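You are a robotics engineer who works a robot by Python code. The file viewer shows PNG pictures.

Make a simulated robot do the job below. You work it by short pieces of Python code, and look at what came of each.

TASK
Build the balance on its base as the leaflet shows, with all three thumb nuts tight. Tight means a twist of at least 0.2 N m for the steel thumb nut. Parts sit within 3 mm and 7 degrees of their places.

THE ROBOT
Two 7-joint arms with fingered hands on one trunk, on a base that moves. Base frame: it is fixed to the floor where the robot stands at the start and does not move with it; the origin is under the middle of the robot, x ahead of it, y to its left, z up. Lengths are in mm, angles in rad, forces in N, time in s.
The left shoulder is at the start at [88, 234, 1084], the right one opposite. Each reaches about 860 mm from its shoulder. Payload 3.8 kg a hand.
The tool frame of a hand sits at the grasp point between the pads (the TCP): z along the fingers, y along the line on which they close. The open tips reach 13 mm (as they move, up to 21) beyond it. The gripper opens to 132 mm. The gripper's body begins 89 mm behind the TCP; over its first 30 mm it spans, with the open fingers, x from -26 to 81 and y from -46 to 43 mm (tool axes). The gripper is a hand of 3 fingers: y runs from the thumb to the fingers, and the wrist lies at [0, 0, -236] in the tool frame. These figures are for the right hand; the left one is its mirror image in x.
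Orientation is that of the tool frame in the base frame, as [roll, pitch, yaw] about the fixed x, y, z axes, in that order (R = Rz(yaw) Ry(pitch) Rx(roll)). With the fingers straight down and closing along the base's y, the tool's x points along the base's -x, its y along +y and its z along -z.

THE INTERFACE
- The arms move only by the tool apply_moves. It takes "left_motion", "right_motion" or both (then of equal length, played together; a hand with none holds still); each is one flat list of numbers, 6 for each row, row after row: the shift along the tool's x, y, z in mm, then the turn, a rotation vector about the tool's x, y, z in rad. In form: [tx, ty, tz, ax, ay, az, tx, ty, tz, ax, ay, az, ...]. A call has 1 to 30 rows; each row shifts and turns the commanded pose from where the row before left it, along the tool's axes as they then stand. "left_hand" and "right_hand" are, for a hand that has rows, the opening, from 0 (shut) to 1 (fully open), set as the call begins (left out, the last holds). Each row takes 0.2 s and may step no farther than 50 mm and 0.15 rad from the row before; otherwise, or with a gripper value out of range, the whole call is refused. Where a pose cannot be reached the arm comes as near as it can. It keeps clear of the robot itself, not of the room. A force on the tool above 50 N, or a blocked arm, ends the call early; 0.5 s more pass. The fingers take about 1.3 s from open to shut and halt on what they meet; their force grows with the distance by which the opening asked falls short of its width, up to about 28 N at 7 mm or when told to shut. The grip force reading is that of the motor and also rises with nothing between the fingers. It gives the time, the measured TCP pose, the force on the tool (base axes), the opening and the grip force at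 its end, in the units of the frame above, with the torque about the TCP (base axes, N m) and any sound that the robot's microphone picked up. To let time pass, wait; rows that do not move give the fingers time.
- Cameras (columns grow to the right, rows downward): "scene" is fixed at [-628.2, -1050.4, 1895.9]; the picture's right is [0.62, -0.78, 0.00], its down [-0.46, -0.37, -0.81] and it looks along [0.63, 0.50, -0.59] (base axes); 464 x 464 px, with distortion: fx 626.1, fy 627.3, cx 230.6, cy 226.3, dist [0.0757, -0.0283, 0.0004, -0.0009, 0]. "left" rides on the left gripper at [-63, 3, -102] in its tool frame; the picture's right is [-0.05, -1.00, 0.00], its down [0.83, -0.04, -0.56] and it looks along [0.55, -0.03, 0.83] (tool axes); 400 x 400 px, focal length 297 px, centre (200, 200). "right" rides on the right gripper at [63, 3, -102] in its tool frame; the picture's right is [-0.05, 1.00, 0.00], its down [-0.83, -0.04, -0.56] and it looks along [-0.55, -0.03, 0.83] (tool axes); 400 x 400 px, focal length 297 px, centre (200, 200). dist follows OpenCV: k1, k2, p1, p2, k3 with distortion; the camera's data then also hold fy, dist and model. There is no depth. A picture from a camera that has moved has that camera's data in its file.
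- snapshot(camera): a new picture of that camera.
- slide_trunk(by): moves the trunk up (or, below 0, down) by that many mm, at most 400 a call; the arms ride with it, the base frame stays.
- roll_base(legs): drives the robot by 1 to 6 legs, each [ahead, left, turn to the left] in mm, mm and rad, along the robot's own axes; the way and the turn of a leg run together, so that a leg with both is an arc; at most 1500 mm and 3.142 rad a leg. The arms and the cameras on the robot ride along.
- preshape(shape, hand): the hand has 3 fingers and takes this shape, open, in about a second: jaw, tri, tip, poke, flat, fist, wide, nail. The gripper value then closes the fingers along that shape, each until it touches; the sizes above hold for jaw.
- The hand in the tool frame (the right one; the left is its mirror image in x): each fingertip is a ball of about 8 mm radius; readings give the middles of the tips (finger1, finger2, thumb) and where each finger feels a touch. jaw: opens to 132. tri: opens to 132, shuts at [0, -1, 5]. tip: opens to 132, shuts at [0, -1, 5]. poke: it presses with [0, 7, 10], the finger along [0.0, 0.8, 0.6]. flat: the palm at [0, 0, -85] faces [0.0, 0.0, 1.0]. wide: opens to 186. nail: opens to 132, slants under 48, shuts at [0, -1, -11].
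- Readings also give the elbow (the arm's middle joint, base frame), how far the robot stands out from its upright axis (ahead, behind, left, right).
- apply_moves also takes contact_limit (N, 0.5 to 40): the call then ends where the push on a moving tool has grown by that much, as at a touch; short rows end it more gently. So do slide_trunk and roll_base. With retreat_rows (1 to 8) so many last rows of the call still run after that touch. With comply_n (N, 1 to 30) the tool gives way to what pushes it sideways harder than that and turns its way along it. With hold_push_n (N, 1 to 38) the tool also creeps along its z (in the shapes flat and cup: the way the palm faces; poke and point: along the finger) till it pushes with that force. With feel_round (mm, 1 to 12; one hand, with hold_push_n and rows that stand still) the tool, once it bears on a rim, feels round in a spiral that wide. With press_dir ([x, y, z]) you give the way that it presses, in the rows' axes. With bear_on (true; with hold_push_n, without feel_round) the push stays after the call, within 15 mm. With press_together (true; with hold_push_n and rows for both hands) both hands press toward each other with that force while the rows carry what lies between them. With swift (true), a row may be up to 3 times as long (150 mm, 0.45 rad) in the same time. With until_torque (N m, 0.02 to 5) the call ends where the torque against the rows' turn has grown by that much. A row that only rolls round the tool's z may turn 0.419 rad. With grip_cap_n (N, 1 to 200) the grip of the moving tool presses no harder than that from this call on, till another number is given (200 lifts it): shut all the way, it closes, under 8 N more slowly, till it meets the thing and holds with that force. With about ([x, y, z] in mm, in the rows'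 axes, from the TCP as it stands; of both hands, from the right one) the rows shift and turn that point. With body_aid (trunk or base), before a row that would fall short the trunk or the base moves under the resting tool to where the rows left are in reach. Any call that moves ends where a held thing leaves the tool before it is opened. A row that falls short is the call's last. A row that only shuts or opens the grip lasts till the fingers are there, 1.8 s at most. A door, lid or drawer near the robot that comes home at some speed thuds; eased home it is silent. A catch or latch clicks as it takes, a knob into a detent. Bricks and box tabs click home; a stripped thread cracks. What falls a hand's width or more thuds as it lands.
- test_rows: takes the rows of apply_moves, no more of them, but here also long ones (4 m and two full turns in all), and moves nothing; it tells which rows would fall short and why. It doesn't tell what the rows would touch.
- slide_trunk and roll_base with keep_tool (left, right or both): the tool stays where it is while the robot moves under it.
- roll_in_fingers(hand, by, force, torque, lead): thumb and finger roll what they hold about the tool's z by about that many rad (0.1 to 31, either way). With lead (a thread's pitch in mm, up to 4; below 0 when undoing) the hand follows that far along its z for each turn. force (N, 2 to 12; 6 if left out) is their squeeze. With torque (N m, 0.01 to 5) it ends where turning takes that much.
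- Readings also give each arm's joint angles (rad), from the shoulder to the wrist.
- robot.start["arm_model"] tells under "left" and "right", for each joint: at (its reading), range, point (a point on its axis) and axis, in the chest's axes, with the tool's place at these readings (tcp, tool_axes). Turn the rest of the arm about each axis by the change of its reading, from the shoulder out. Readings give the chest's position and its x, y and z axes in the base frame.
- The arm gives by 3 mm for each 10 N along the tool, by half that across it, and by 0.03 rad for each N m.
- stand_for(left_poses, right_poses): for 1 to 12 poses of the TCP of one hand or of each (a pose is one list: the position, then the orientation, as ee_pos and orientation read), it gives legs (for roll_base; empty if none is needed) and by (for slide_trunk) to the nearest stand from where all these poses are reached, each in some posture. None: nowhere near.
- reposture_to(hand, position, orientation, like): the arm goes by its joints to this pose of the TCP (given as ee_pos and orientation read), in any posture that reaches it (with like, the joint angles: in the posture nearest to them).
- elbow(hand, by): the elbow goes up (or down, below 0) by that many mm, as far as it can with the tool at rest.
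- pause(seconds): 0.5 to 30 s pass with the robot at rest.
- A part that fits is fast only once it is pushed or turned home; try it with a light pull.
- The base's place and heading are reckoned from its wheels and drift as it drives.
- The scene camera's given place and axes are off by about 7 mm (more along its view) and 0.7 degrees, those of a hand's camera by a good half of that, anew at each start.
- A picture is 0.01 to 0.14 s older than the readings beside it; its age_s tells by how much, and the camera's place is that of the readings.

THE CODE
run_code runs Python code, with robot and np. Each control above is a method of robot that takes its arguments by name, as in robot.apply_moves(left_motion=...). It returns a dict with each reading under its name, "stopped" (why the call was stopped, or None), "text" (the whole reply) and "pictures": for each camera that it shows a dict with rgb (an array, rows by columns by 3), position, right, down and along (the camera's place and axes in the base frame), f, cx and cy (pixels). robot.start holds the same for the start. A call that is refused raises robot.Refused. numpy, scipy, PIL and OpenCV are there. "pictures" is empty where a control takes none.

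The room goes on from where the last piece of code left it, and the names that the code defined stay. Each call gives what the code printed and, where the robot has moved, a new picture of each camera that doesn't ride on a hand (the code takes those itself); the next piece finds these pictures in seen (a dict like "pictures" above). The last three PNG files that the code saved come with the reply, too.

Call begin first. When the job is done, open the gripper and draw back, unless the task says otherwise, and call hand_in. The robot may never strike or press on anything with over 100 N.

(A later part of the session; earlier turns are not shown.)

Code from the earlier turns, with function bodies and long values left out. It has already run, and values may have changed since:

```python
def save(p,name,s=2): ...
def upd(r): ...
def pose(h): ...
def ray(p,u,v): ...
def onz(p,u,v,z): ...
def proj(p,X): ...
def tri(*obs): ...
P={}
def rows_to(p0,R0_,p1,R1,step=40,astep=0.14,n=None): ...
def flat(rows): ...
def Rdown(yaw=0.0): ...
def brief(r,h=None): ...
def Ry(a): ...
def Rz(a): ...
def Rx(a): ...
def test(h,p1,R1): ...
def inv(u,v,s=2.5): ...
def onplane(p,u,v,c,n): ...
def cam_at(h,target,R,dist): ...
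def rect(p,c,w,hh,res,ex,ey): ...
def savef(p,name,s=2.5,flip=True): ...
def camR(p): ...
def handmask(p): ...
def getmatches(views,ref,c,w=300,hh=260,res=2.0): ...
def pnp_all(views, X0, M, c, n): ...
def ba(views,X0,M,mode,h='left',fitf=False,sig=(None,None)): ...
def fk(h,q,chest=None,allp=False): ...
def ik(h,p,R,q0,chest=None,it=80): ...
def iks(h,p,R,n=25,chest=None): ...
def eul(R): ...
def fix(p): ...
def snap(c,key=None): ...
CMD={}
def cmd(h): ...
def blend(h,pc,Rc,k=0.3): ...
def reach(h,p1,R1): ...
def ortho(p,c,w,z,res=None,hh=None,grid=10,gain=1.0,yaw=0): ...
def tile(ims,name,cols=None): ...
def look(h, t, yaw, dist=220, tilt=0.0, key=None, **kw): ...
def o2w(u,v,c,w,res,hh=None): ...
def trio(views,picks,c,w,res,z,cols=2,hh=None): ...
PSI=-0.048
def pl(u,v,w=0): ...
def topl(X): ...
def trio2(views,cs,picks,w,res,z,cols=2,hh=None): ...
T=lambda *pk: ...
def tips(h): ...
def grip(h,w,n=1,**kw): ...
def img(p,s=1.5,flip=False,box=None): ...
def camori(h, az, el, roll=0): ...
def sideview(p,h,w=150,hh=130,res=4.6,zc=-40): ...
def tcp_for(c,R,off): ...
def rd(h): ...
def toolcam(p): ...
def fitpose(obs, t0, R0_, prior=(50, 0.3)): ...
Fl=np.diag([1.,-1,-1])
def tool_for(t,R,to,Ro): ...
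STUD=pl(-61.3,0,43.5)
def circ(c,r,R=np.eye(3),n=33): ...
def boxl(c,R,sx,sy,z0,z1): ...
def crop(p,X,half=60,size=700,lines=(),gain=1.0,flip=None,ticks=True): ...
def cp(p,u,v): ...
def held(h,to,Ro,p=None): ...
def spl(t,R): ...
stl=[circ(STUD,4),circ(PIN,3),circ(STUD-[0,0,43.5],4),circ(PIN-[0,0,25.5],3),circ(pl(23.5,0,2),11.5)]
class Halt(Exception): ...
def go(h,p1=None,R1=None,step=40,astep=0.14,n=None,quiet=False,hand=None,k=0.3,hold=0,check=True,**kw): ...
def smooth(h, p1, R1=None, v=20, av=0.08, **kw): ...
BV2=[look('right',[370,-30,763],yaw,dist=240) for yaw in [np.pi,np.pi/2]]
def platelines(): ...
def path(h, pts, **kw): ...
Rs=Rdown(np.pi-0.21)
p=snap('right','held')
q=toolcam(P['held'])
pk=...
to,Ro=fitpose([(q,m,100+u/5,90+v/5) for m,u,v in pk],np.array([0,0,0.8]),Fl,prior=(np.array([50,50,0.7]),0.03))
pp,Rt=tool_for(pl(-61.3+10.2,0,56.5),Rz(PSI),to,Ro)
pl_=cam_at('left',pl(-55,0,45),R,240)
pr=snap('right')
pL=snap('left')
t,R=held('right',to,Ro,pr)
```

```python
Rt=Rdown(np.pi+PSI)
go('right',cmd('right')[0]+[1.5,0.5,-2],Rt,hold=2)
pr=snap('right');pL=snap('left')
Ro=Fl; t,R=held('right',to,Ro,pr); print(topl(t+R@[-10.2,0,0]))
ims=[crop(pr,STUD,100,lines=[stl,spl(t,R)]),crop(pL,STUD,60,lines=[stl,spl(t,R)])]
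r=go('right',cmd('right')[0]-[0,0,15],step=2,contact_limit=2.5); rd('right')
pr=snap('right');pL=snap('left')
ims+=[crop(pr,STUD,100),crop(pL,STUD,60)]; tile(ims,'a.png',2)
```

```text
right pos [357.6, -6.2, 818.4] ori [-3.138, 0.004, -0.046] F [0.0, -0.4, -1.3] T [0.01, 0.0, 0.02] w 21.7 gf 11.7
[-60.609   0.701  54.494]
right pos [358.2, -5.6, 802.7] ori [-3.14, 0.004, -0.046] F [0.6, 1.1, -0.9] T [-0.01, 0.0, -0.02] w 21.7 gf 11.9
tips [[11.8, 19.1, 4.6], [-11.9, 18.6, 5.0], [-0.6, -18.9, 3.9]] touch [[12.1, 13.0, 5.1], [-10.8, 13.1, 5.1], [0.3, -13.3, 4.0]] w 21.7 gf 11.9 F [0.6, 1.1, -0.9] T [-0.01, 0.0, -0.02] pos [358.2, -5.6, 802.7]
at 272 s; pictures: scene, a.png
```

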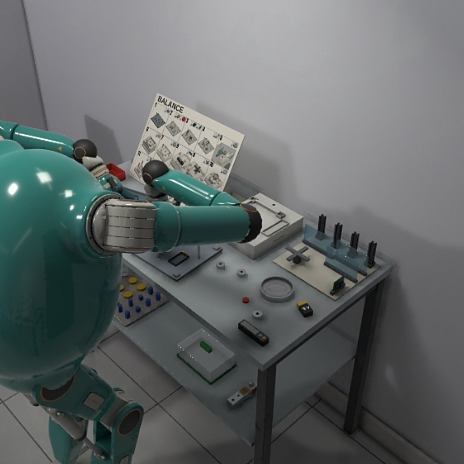

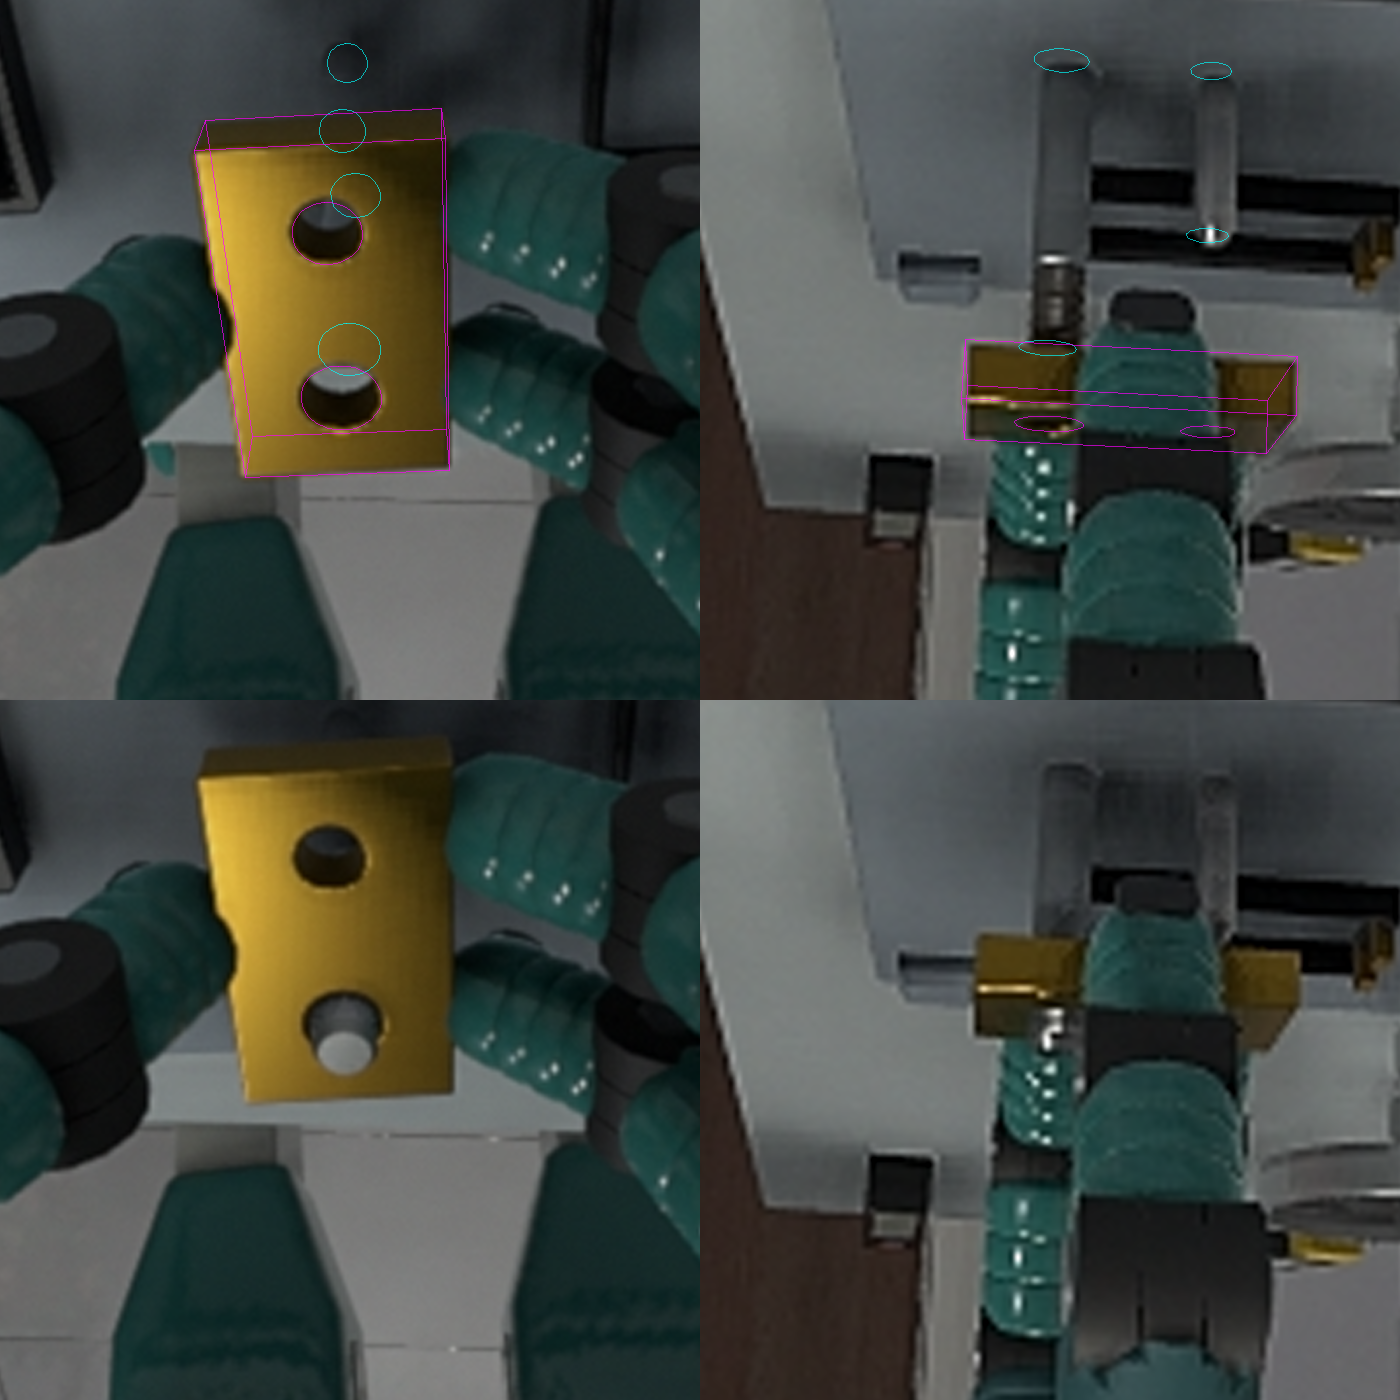

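```python
r=go('right',cmd('right')[0]-[0,0,24],step=3,contact_limit=3); rd('right')
pr=snap('right');pL=snap('left')
ims=[crop(pr,[190,170],100),crop(pL,STUD-[0,0,20],60)]; tile(ims,'a.png',2)
```

```text
right pos [358.1, -6.2, 779.3] ori [-3.14, 0.006, -0.048] F [-0.2, 0.0, 0.9] T [-0.04, -0.01, 0.0] w 21.7 gf 12.0
tips [[11.8, 19.1, 4.6], [-11.9, 18.6, 5.0], [-0.6, -18.9, 3.9]] touch [[11.6, 13.8, 7.2], [-11.0, 13.5, 5.1], [0.4, -12.8, 4.3]] w 21.7 gf 12.0 F [-0.2, 0.0, 0.9] T [-0.04, -0.01, 0.0] pos [358.1, -6.2, 779.3]
at 274 s; pictures: scene, a.png
```

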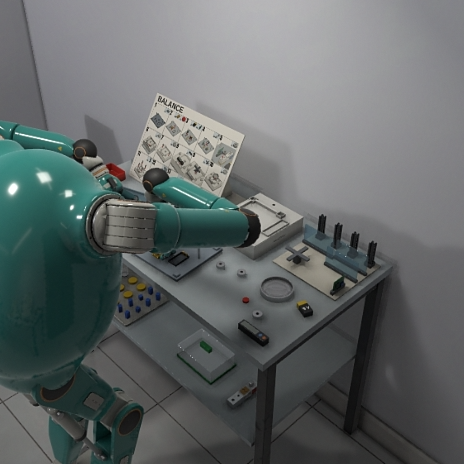

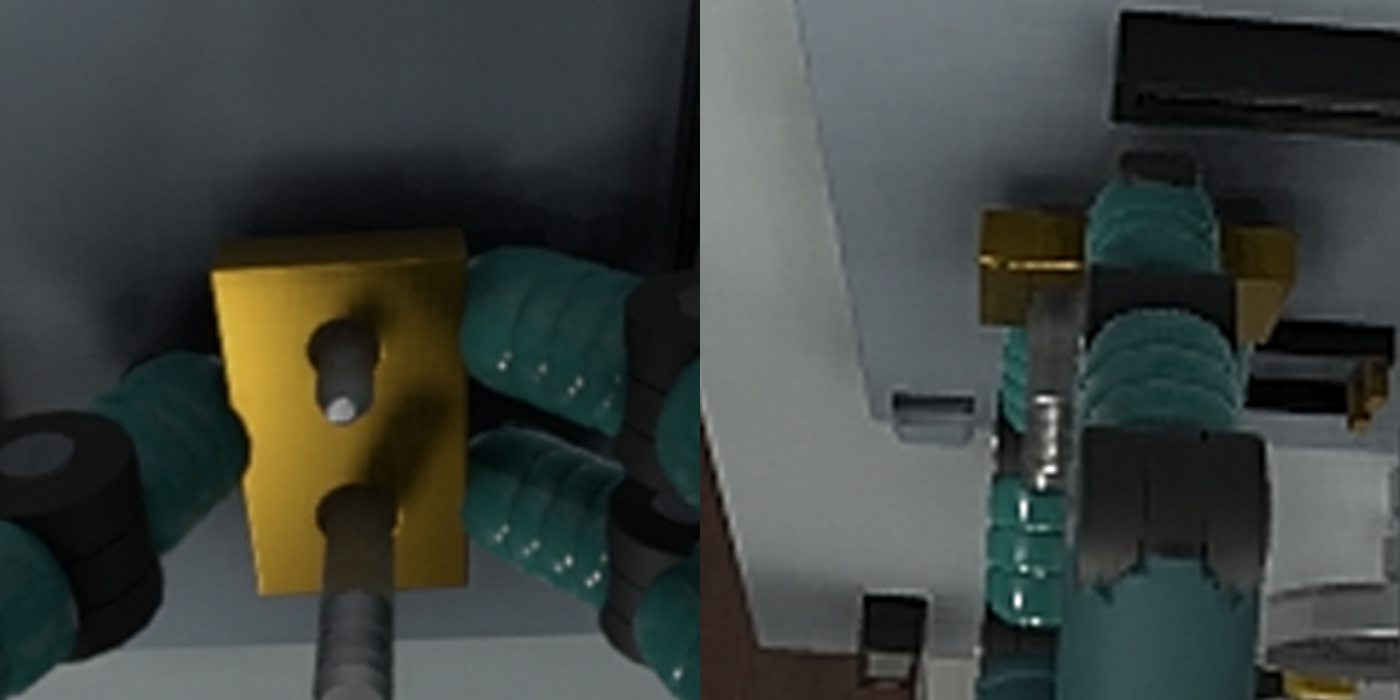

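```python
r=grip('right',31,n=2); rd('right')
go('right',cmd('right')[0]+[0,0,75],step=15)
pr=snap('right');pL=snap('left')
L=[spl(pl(-51.1,0,8),Rz(PSI))]
tile([crop(pr,pl(-51,0,8),60,lines=L),crop(pL,pl(-51,0,8),60,lines=L)],'a.png',2)
```

```text
tips [[12.4, 22.6, 5.0], [-12.0, 23.2, 4.5], [-0.2, -23.6, 4.4]] touch [None, [-7.4, 22.1, 14.9], None] w 29.1 gf 0.1 F [-0.8, 0.7, 0.2] T [-0.04, 0.05, 0.0] pos [358.1, -6.1, 779.4]
right pos [358.1, -6.1, 853.7] ori [-3.14, 0.003, -0.046] F [-1.1, -0.7, 0.6] T [0.01, -0.02, 0.02] w 30.5 gf 0.0
at 277 s; pictures: scene, a.png
```

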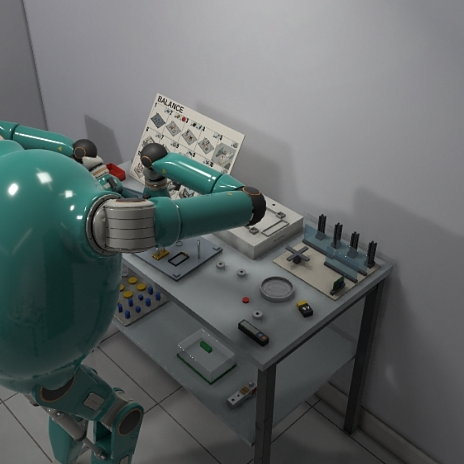

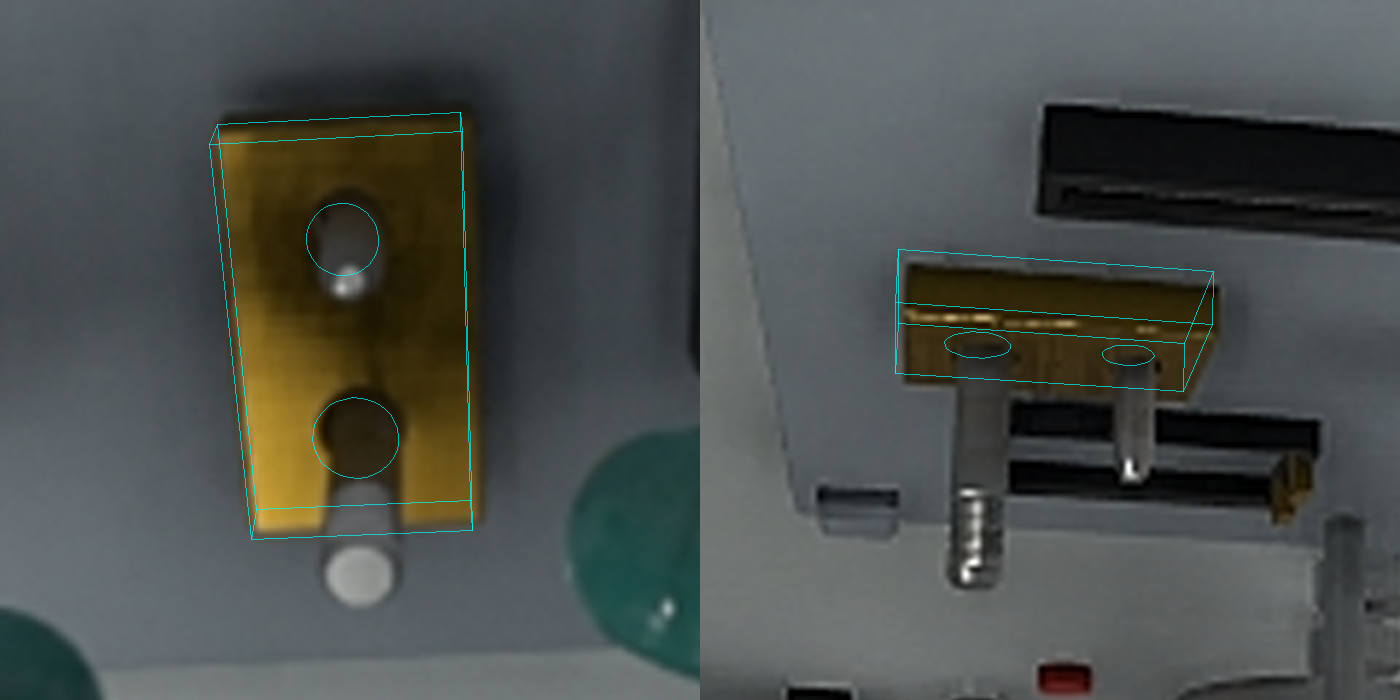

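```python
go('left',cmd('left')[0]+[20,60,60])
go('right',[380,-100,870])
r=upd(robot.preshape(shape='nail',hand='right'))
Rs=Rdown(np.pi+0.35)
go('right',[372,-307,860],Rs,hand=28/132)
go('right',[372,-307,805],Rs,hold=2)
p=snap('right'); ims=[ortho(p,[372,-307],50,757.5,res=9)]
go('right',[372,-307,785],Rs,hold=2)
p=snap('right'); ims.append(ortho(p,[372,-307],50,757.5,res=9)); ims.append(img(p,1.12)); tile(ims,'a.png')
```

```text
left pos [370.1, 172.7, 895.1] ori [-3.138, -0.737, -1.569] F [0.5, -0.1, 0.2] T [0.01, -0.01, -0.02] w 132.1 gf 0.0
right pos [380.1, -99.6, 871.4] ori [-3.136, 0.003, -0.046] F [0.0, 1.0, -0.6] T [0.01, 0.0, -0.01] w 30.5 gf 0.0
right pos [372.2, -306.7, 859.8] ori [3.136, 0.0, 0.353] F [-0.3, -0.4, -0.5] T [0.01, -0.03, 0.01] w 45.7 gf 0.1
right pos [372.8, -305.6, 805.7] ori [3.136, -0.001, 0.351] F [-0.5, -0.8, -0.3] T [-0.02, 0.0, -0.02] w 29.7 gf 0.0
right pos [372.0, -307.8, 784.0] ori [-3.139, 0.002, 0.351] F [-0.7, 0.3, 0.2] T [-0.01, 0.0, -0.01] w 29.7 gf 0.1
at 283 s; pictures: scene, a.png
```

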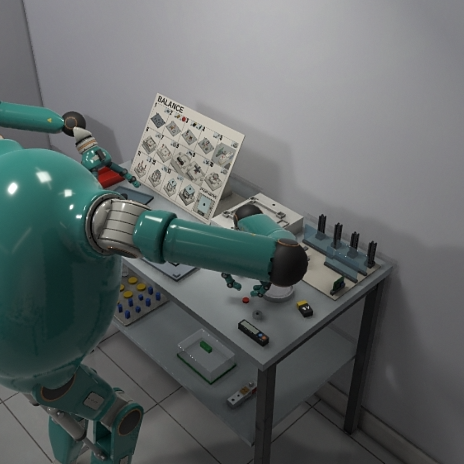

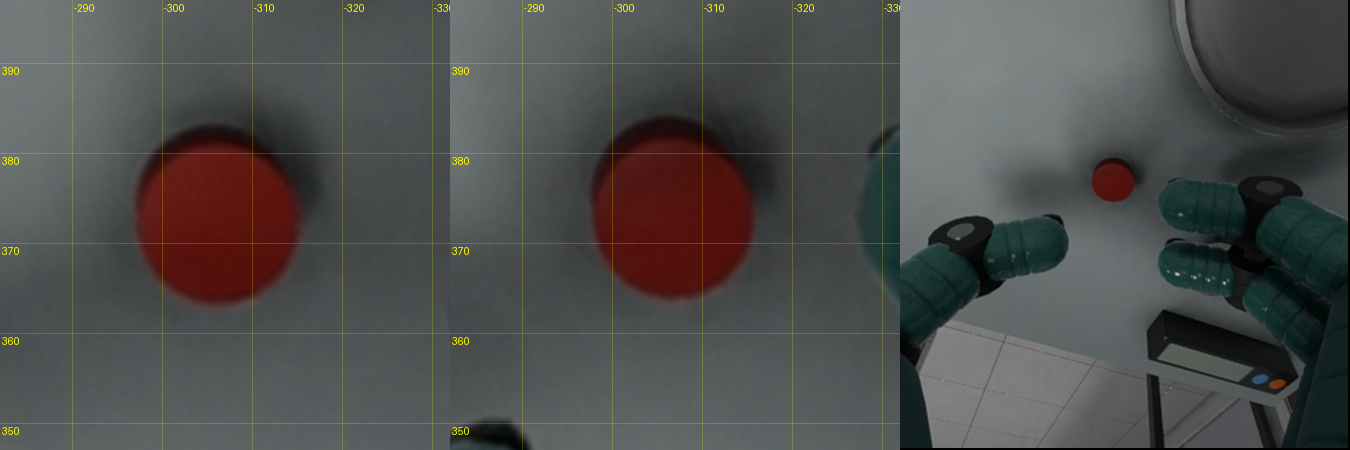

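```python
Rs=Rdown(np.pi+0.2)
pp=tcp_for([372.4,-306.5,756],Rs,[0,1.0,0])
go('right',pp+[0,0,20],Rs); go('right',pp,Rs,step=10,hold=1)
r=go('right',pp-[0,0,14],Rs,step=3,contact_limit=3); rd('right')
r=grip('right',28,n=2,hold_push_n=6); rd('right')
r=grip('right',0,n=3,grip_cap_n=6,hold_push_n=7); rd('right')
r=grip('right',0,n=4,grip_cap_n=6,hold_push_n=9); rd('right')
CMD['right']=(pose('right')[0]-[0,0,2.5],Rs)
ims=[img(snap('right'),3,box=(110,120,260,280))]
r=go('right',cmd('right')[0]+[0,0,13],step=3,hold=1); rd('right')
ims.append(img(snap('right'),3,box=(110,120,260,280))); tile(ims,'a.png')
```

```text
right pos [372.5, -305.9, 774.7] ori [-3.136, 0.002, 0.196] F [0.4, 0.6, 0.1] T [0.0, 0.0, 0.03] w 29.7 gf 0.0
right pos [372.3, -306.2, 755.6] ori [3.136, 0.0, 0.198] F [-0.2, 0.5, -0.3] T [-0.07, -0.03, 0.01] w 29.7 gf 0.0
right pos [372.7, -305.7, 745.9] ori [3.136, 0.0, 0.199] F [-0.2, 0.0, 0.7] T [0.01, -0.05, -0.01] w 24.5 gf 8.7
STOPPED: stopped in row 5 (right hand): the force on the tool changed by as much as was asked; the commanded pose now lies on the row's line, as far along as the tool got
tips [[11.9, 17.8, -11.8], [-12.4, 17.0, -12.3], [-0.8, -19.1, -14.0]] touch None w 24.5 gf 8.7 F [-0.2, 0.0, 0.7] T [0.01, -0.05, -0.01] pos [372.7, -305.7, 745.9]
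  > stopped in row 5 (right hand): the force on the tool changed by as much as was asked; the commanded pose now lies on the row's line, as far along as the tool got
tips [[11.8, 21.4, -12.2], [-12.9, 21.2, -12.3], [-0.1, -22.1, -13.0]] touch [[11.0, 17.5, -3.9], [-11.8, 17.5, -3.8], [0.2, -21.9, -4.1]] w 27.5 gf 0.0 F [-0.9, -1.2, 7.3] T [-0.02, 0.0, -0.05] pos [372.3, -305.1, 746.0]
tips [[12.9, 9.8, -11.5], [-11.9, 11.6, -10.6], [1.1, -15.7, -11.9]] touch [[11.5, 9.0, -3.9], [-10.6, 11.0, -5.4], [0.0, -13.7, -5.3]] w 10.7 gf 0.1 F [0.2, -0.9, 7.0] T [0.0, -0.02, -0.04] pos [373.8, -306.0, 747.4]
tips [[12.7, 6.8, -11.8], [-11.8, 13.1, -11.7], [0.2, -15.9, -12.9]] touch [[9.1, 6.3, -7.7], [-9.9, 10.3, -5.2], [-1.2, -10.9, -8.9]] w 9.2 gf 5.9 F [-0.5, 0.1, 9.6] T [-0.04, 0.06, 0.01] pos [372.8, -305.9, 746.2]
right pos [371.7, -304.7, 755.0] ori [3.138, -0.002, 0.199] F [0.6, -0.7, 0.0] T [0.02, -0.02, 0.0] w 7.8 gf 6.0
tips [[11.9, 6.5, -10.9], [-12.4, 12.4, -11.2], [0.2, -15.9, -12.9]] touch [[5.2, 4.2, -10.7], [-6.4, 7.4, -6.8], [-1.2, -7.3, -11.7]] w 7.8 gf 6.0 F [0.6, -0.7, 0.0] T [0.02, -0.02, 0.0] pos [371.7, -304.7, 755.0]
at 291 s; pictures: scene, a.png
```

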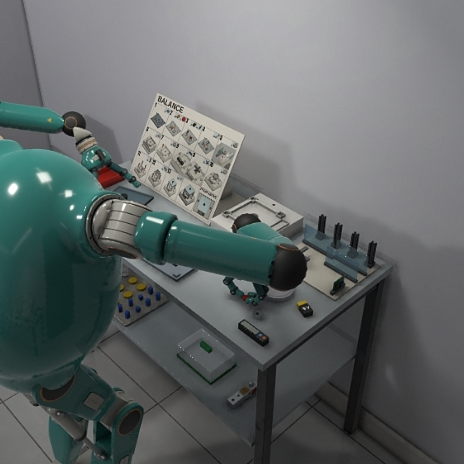

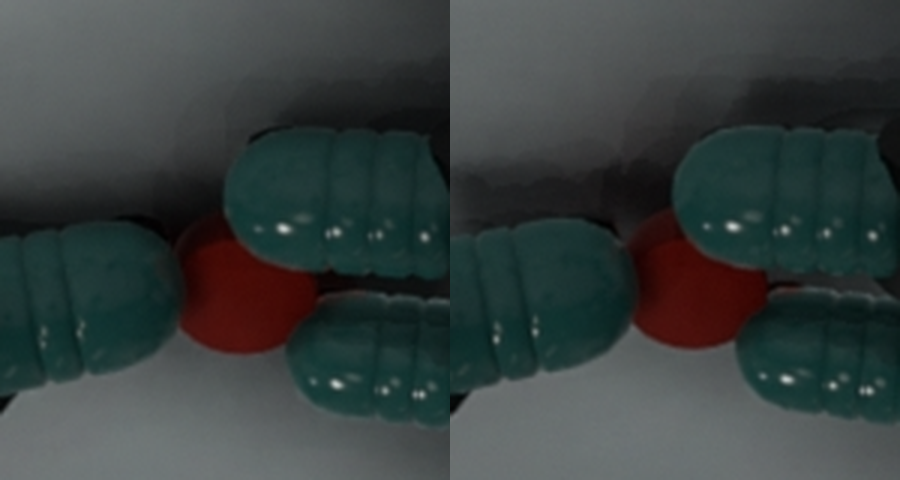

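```python
c0=cmd('right')[0].copy()
smooth('right',c0+[-5,50,3]); smooth('right',c0+[0,0,3]);smooth('right',c0+[-5,50,3]); rd('right')
p=snap('right','held'); q=toolcam(p)
o,d=ray(q,192.3,217.7); to=o+d*(-11.3-o[2])/d[2]; print(to)
tile([crop(q,to,45,lines=[[circ(to,9),circ(to+[0,0,7.5],9)]],gain=1.5)],'a.png')
```

```text
right pos [366.5, -255.1, 758.7] ori [3.138, 0.0, 0.199] F [-0.1, -0.7, -0.3] T [0.02, 0.02, -0.03] w 7.8 gf 6.0
right pos [373.7, -304.6, 758.1] ori [3.138, 0.0, 0.199] F [-0.5, -0.2, -0.2] T [0.01, 0.04, -0.02] w 7.6 gf 5.7
right pos [368.1, -255.3, 758.4] ori [3.138, 0.0, 0.199] F [0.5, -0.2, -0.1] T [-0.05, -0.01, -0.01] w 6.7 gf 6.1
tips [[11.3, 6.8, -9.9], [-12.4, 12.4, -11.2], [-0.1, -14.9, -12.0]] touch [[6.5, 3.7, -9.7], [-6.2, 6.6, -6.9], [-1.9, -8.1, -10.9]] w 6.7 gf 6.1 F [0.5, -0.2, -0.1] T [-0.05, -0.01, -0.01] pos [368.1, -255.3, 758.4]
[ -1.921   0.786 -11.3  ]
at 295 s; pictures: scene, a.png
```

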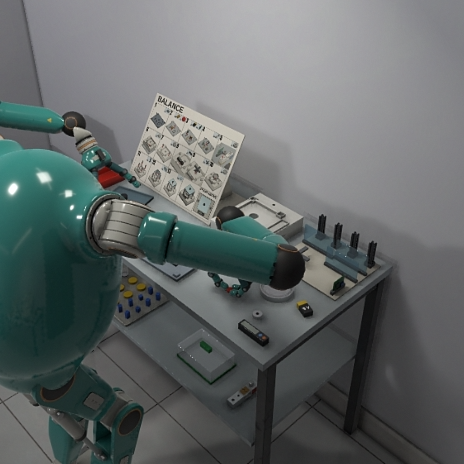

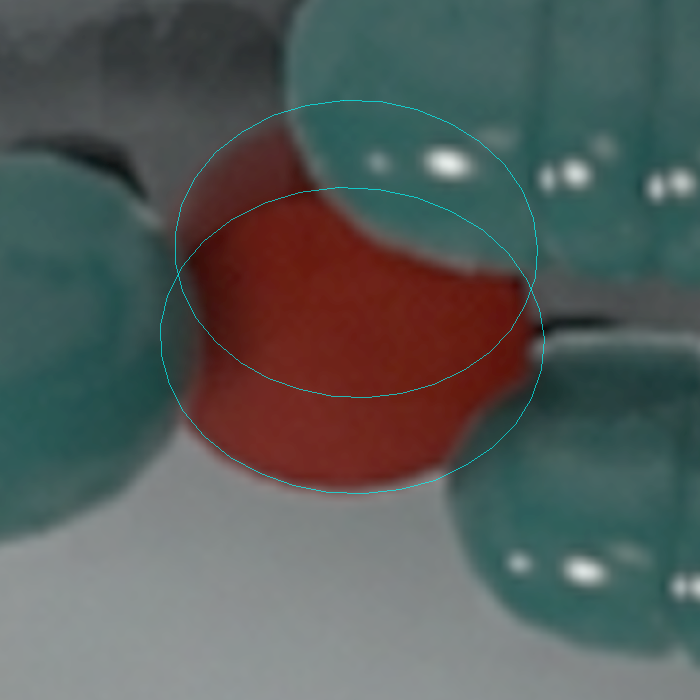

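```python
to=np.array([-1.8,0.5,-11.3]); Rt=Rdown(np.pi+0.12)
smooth('right',[375,-235,838],v=15)
pp=tcp_for(pl(23.5,0,7+20),Rt,to)
smooth('right',[pp[0],pp[1],838],Rt,v=22); rd('right')
p1=snap('right')
smooth('right',pp+[0,0,10],Rt,v=15); rd('right')
p2=snap('right')
tile([ortho(p,pl(23.5,0),50,765,res=12,grid=5,gain=1.4) for p in [p1,p2]]+[ortho(p,pl(23.5,0),50,765,res=12,grid=5,gain=1.4) for p in BV2],'a.png',2)
```

```text
right pos [373.9, -236.1, 838.1] ori [3.138, 0.0, 0.199] F [0.2, -0.2, 0.2] T [0.0, -0.02, 0.03] w 6.8 gf 5.8
right pos [432.3, -8.1, 838.6] ori [-3.133, -0.004, 0.123] F [-0.5, -0.3, 0.9] T [0.01, -0.01, -0.02] w 6.8 gf 6.6
tips [[11.8, 7.3, -11.1], [-11.3, 12.2, -11.2], [-0.1, -14.9, -12.0]] touch [[6.5, 4.4, -10.6], [-6.4, 6.8, -5.7], [-1.8, -7.9, -10.6]] w 6.8 gf 6.6 F [-0.5, -0.3, 0.9] T [0.01, -0.01, -0.02] pos [432.3, -8.1, 838.6]
right pos [431.3, -8.7, 789.0] ori [-3.139, 0.002, 0.123] F [0.2, 0.4, 0.7] T [-0.01, -0.03, -0.02] w 6.8 gf 5.5
tips [[11.8, 7.3, -11.1], [-11.3, 12.2, -11.2], [-0.1, -14.9, -12.0]] touch [[5.3, 4.5, -11.0], [-7.1, 7.5, -6.1], [-2.4, -8.6, -11.9]] w 6.8 gf 5.5 F [0.2, 0.4, 0.7] T [-0.01, -0.03, -0.02] pos [431.3, -8.7, 789.0]
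at 303 s; pictures: scene, a.png
```

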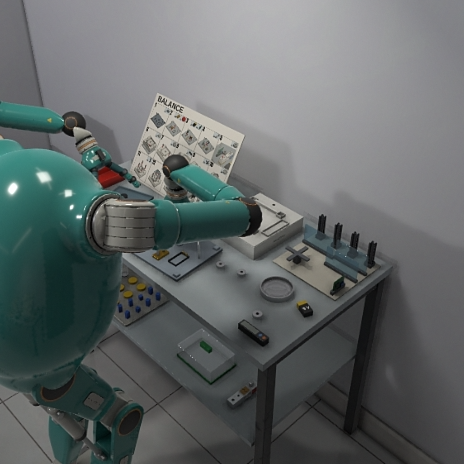

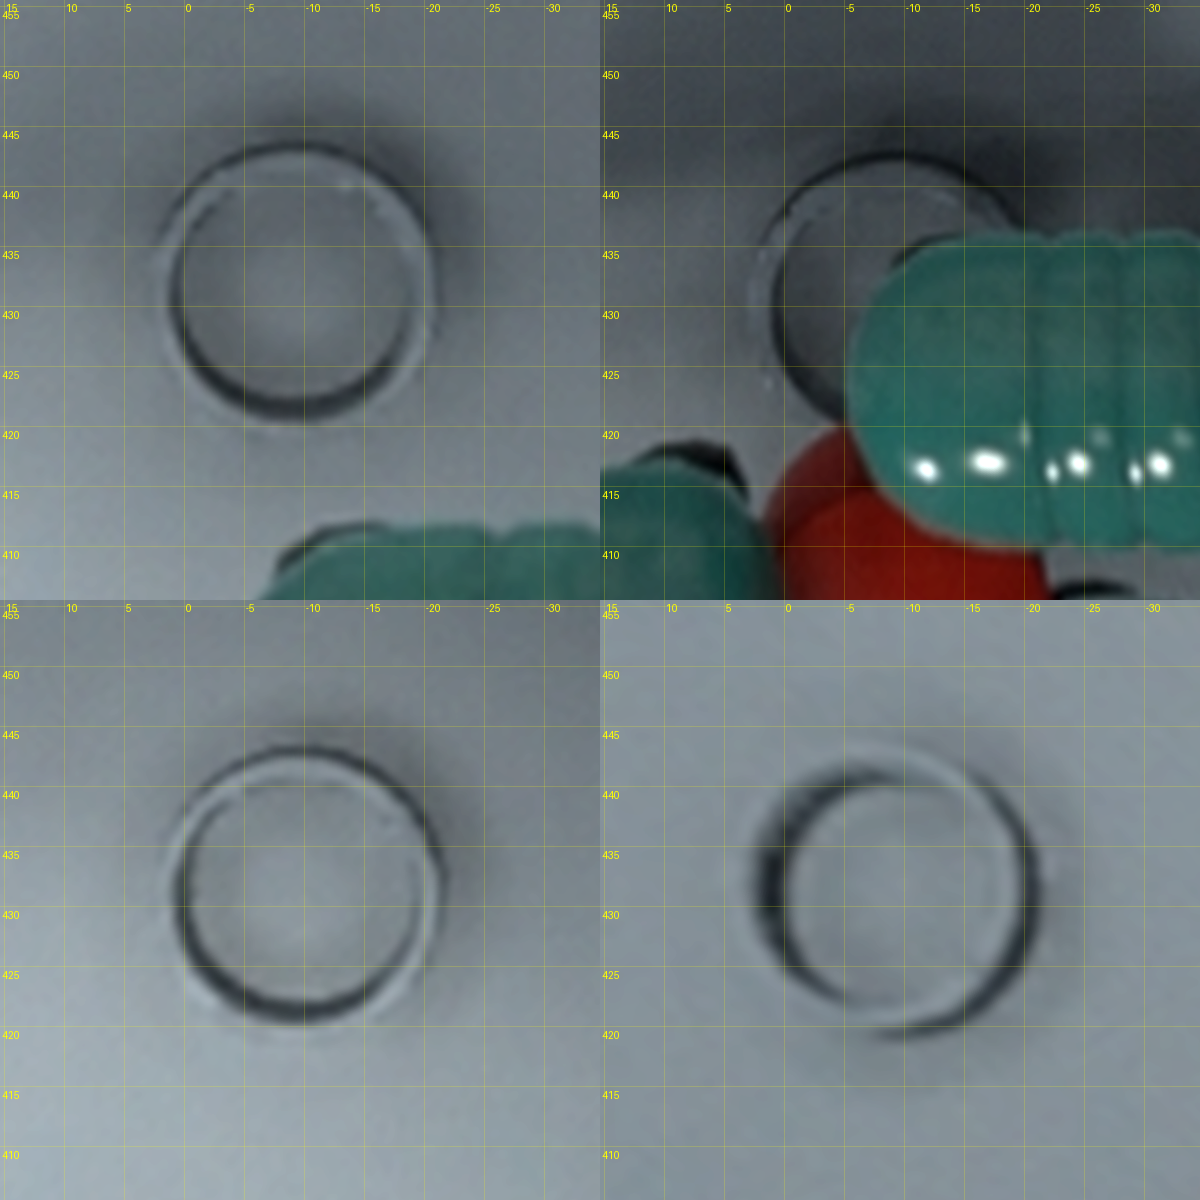

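```python
t,R=held('right',to,Fl,p2); print(t)
d=np.array([430.6,-9.0,0])-t*[1,1,0]; print(d)
go('right',cmd('right')[0]+d-[0,0,20],step=8,hold=2,k=0)
p3=snap('right'); t,R=held('right',to,Fl,p3); print(t)
RG=np.array([430.8,-9.2,766])
ims=[crop(p3,RG,50,lines=[[circ(RG,10),circ(RG,11.75)],[circ(t,9),circ(t-[0,0,7],9),circ([t[0],t[1],766],9)]],gain=1.6)]
tile(ims,'a.png')
```

```text
[430.67   -9.853 800.255]
[-0.07   0.853  0.   ]
right pos [431.1, -8.9, 767.5] ori [-3.139, 0.002, 0.123] F [-0.5, -0.1, 0.1] T [0.01, 0.0, -0.02] w 6.8 gf 6.2
[430.308  -9.593 779.043]
at 304 s; pictures: scene, a.png
```

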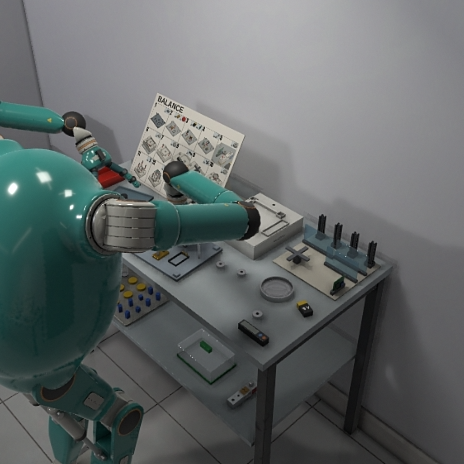

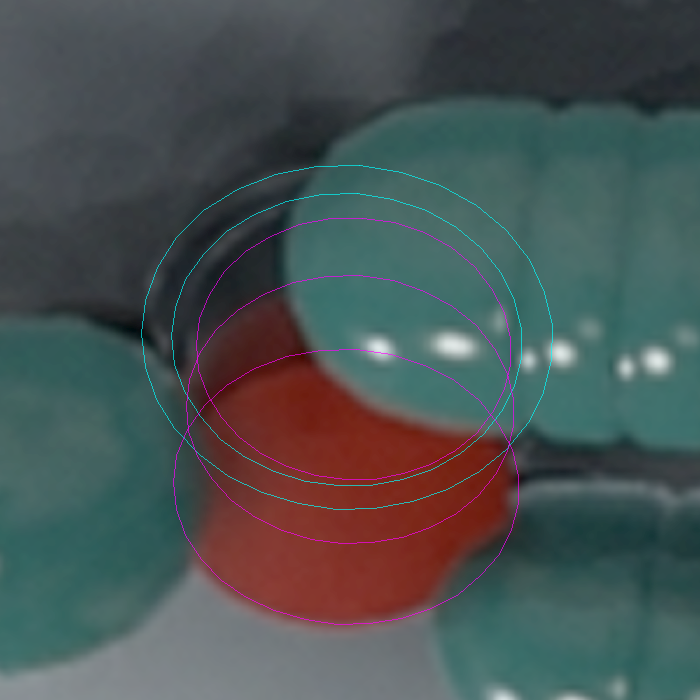

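```python
r=go('right',cmd('right')[0]+[0.4,0.2,-9],step=2,contact_limit=2); rd('right')
r=grip('right',22,n=2); rd('right')
go('right',cmd('right')[0]+[0,0,50],step=10,hold=1)
p=snap('right'); pL=snap('left')
L=[[circ(RG,10),circ(RG,11.75)],[circ(RG+[0,0,4],9),circ(RG-[0,0,3],9)]]
tile([crop(p,RG,40,lines=L,gain=1.5),crop(p,RG,40,gain=1.5)],'a.png')
```

```text
right pos [431.0, -9.4, 763.9] ori [-3.139, 0.002, 0.123] F [-0.8, -1.0, 0.1] T [0.0, -0.01, 0.0] w 7.1 gf 6.1
STOPPED: stopped in row 5 (right hand): the force on the tool changed by as much as was asked; the commanded pose now lies on the row's line, as far along as the tool got
tips [[11.8, 7.3, -11.1], [-11.3, 12.2, -11.2], [-0.1, -14.9, -12.0]] touch [[6.4, 4.4, -10.9], [-6.5, 7.8, -6.0], [-2.1, -8.5, -12.1]] w 7.1 gf 6.1 F [-0.8, -1.0, 0.1] T [0.0, -0.01, 0.0] pos [431.0, -9.4, 763.9]
  > stopped in row 5 (right hand): the force on the tool changed by as much as was asked; the commanded pose now lies on the row's line, as far along as the tool got
tips [[12.1, 19.2, -11.1], [-12.4, 19.4, -10.9], [-0.3, -20.5, -11.9]] touch None w 22.6 gf 0.0 F [0.0, 0.5, -0.1] T [0.0, 0.02, 0.01] pos [431.1, -9.5, 763.8]
right pos [432.6, -8.1, 814.4] ori [3.139, -0.004, 0.122] F [0.2, 1.1, 0.3] T [0.02, 0.0, -0.02] w 22.6 gf 0.0
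at 308 s; pictures: scene, a.png
```

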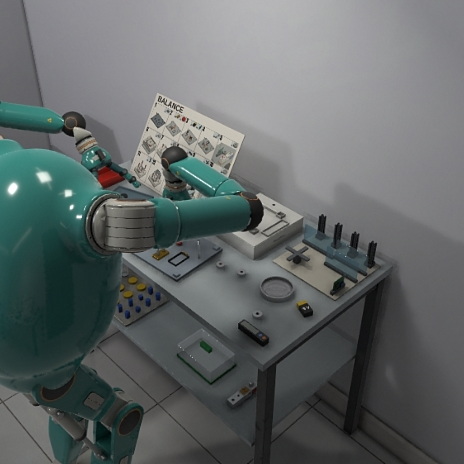

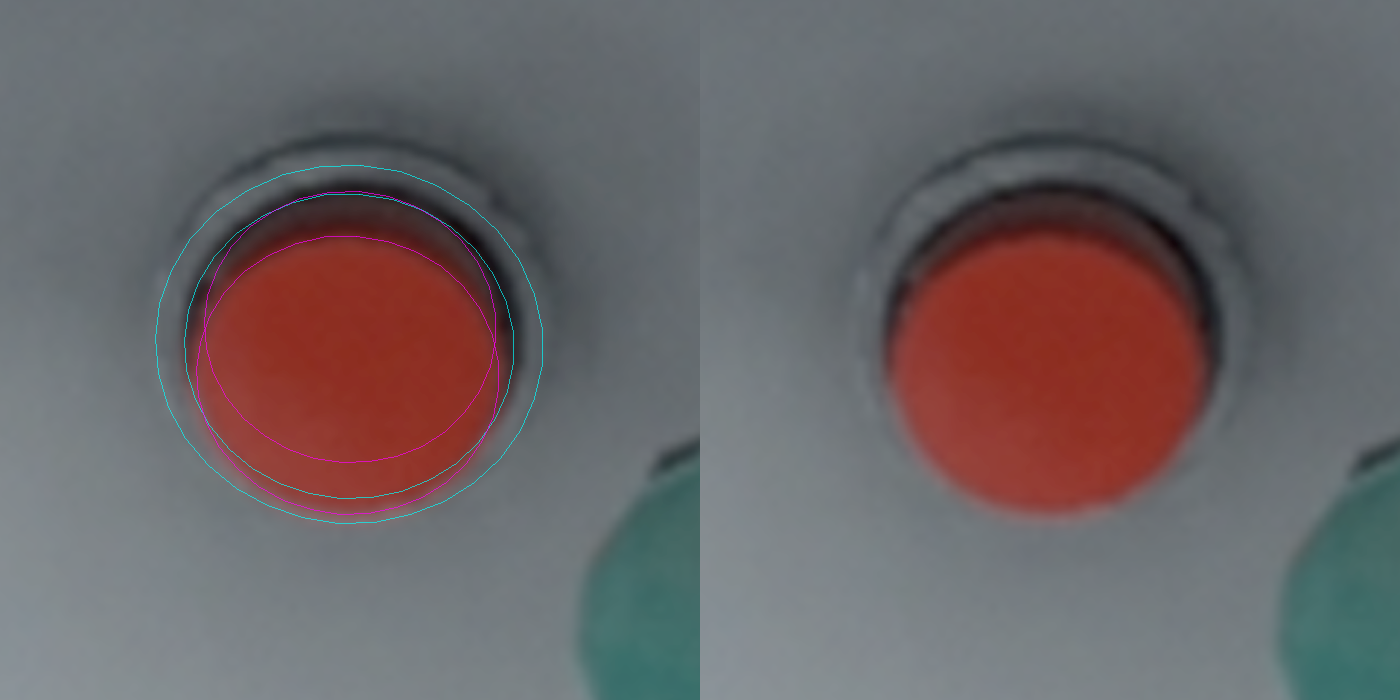

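```python
go('right',[430,-120,900],Rdown(np.pi)); go('right',[430,-250,900])
R=camori('left',-1.75,0.3,0); pl_=cam_at('left',RG,R,260); print(pl_)
go('left',pl_+[0,10,40],R); go('left',pl_+[0,0,20],R,hold=2)
pL=snap('left')
ims=[crop(pL,RG,25,gain=1.3,lines=L)]
go('left',[400,120,900],R)
LV=[]
for yaw,t in [(np.pi/2,pl(-30,0,5)),(0.0,pl(-30,0,5))]:
    LV.append(look('left',t,yaw,dist=240,tilt=0.2)); print(pose('left')[0])
ims.append(crop(LV[1],RG,25,gain=1.3,lines=L)); tile(ims,'a.png')
tile([ortho(p,[378,-8],150,771,hh=80,res=9,grid=10,gain=1.5) for p in LV],'b.png',1)
```

```text
right pos [430.2, -119.8, 900.2] ori [-3.138, -0.004, 0.0] F [-0.3, -0.3, 0.1] T [0.0, 0.01, 0.01] w 22.6 gf 0.1
right pos [430.8, -249.9, 899.5] ori [-3.14, -0.005, 0.0] F [0.4, 0.3, -0.2] T [-0.01, 0.0, 0.01] w 22.6 gf 0.0
[450.714 124.454 803.387]
left pos [451.0, 133.2, 842.4] ori [3.137, -0.683, -1.749] F [-0.5, 0.1, 0.6] T [0.02, 0.0, 0.03] w 132.1 gf 0.0
left pos [451.0, 124.9, 822.7] ori [-3.141, -0.682, -1.748] F [0.3, -0.1, 0.0] T [0.01, -0.01, 0.02] w 132.1 gf 0.2
left pos [400.3, 119.2, 900.9] ori [3.14, -0.682, -1.745] F [-0.5, 0.2, 0.9] T [0.03, 0.0, 0.02] w 132.1 gf 0.1
[373.6  41.5 878.1]
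[425.4  -3.1 876.9]
at 318 s; pictures: scene, a.png, b.png
```

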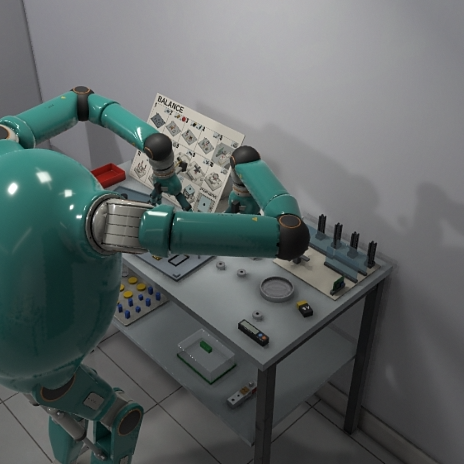

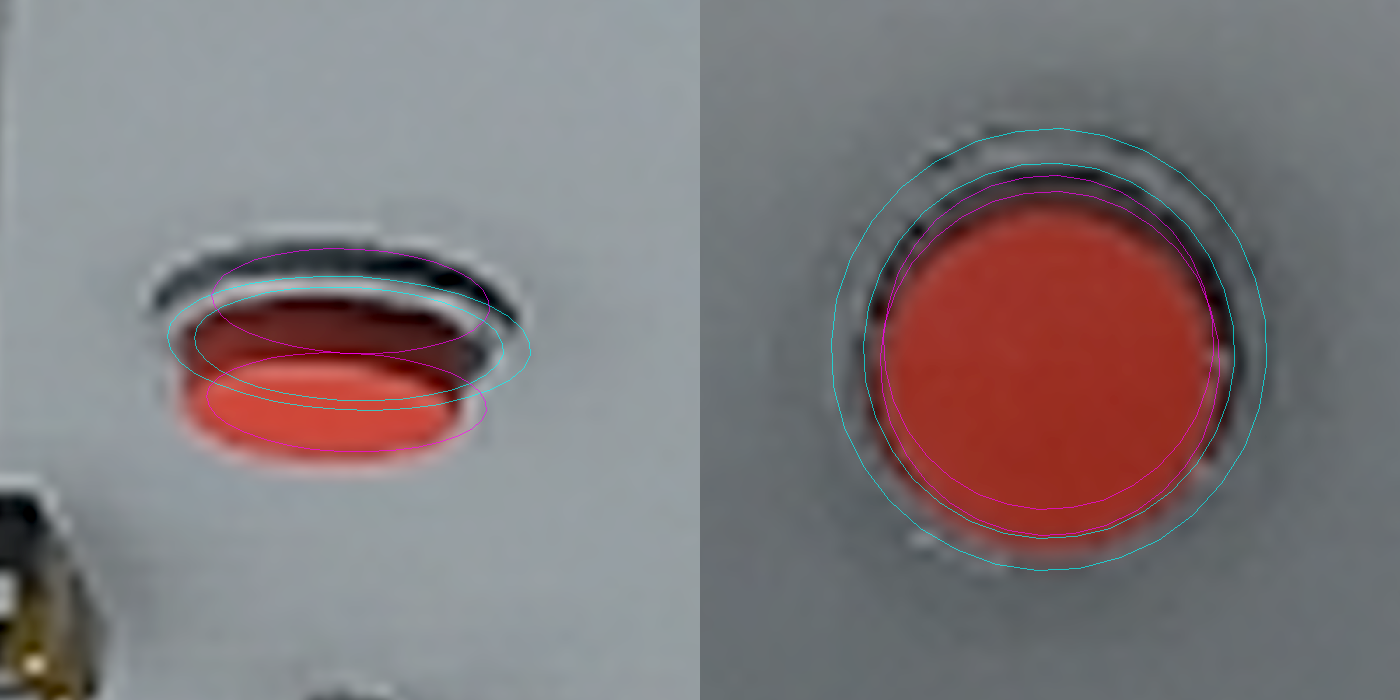

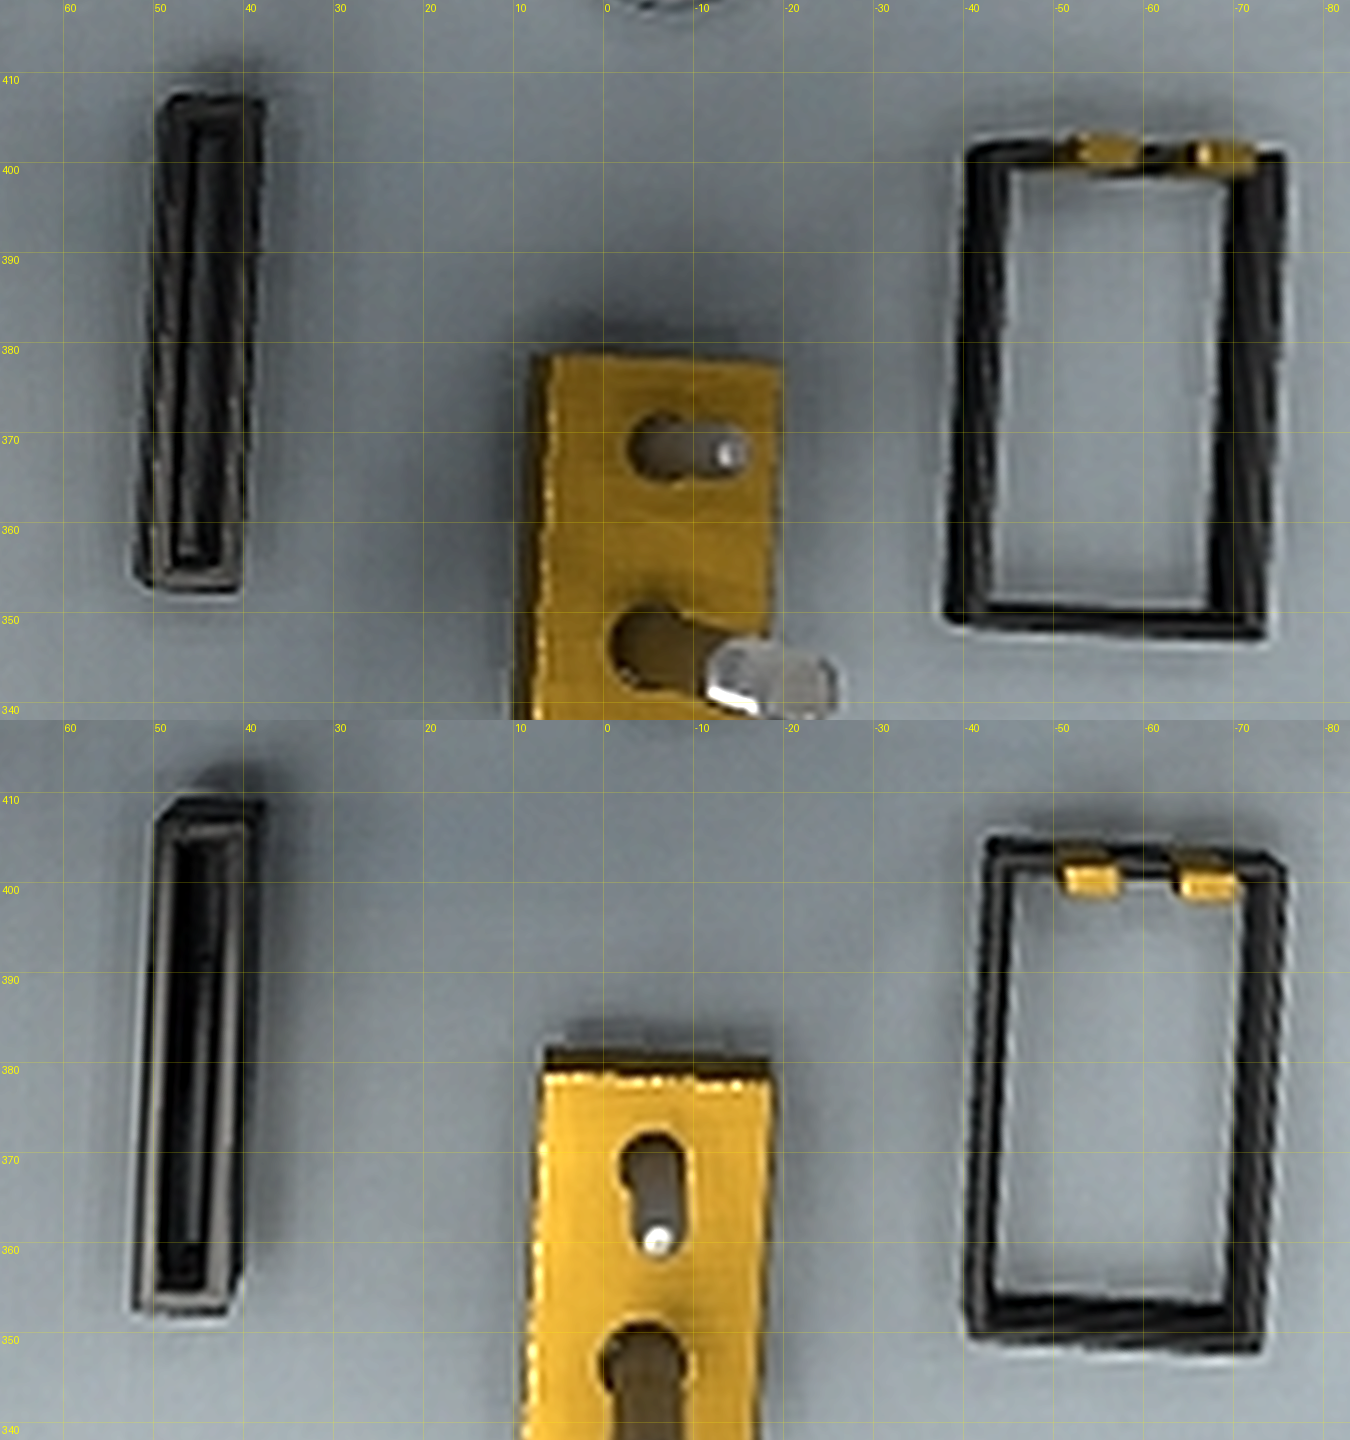

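```python
go('left',[400,200,920],camori('left',-np.pi/2,0.5,0))
r=upd(robot.preshape(shape='jaw',hand='right'))
go('right',[450,-400,880],Rdown(np.pi+0.6))
BT=np.array([441,-449,766.])
V=[look('right',BT,np.pi+1.065,dist=200,tilt=0.1),look('right',BT,np.pi+0.0,dist=200,tilt=0.1)]
tile([ortho(p,BT,70,765.5,res=10,grid=10,gain=1.5) for p in V],'a.png',2)
```

```text
left pos [399.5, 199.1, 920.9] ori [-3.141, -0.485, -1.575] F [-0.2, 0.0, -0.3] T [0.02, 0.01, -0.03] w 132.1 gf 0.0
right pos [449.7, -400.2, 880.6] ori [-3.138, 0.001, 0.597] F [0.0, -0.1, 0.9] T [-0.01, 0.0, -0.01] w 131.6 gf 0.1
at 326 s; pictures: scene, a.png
```

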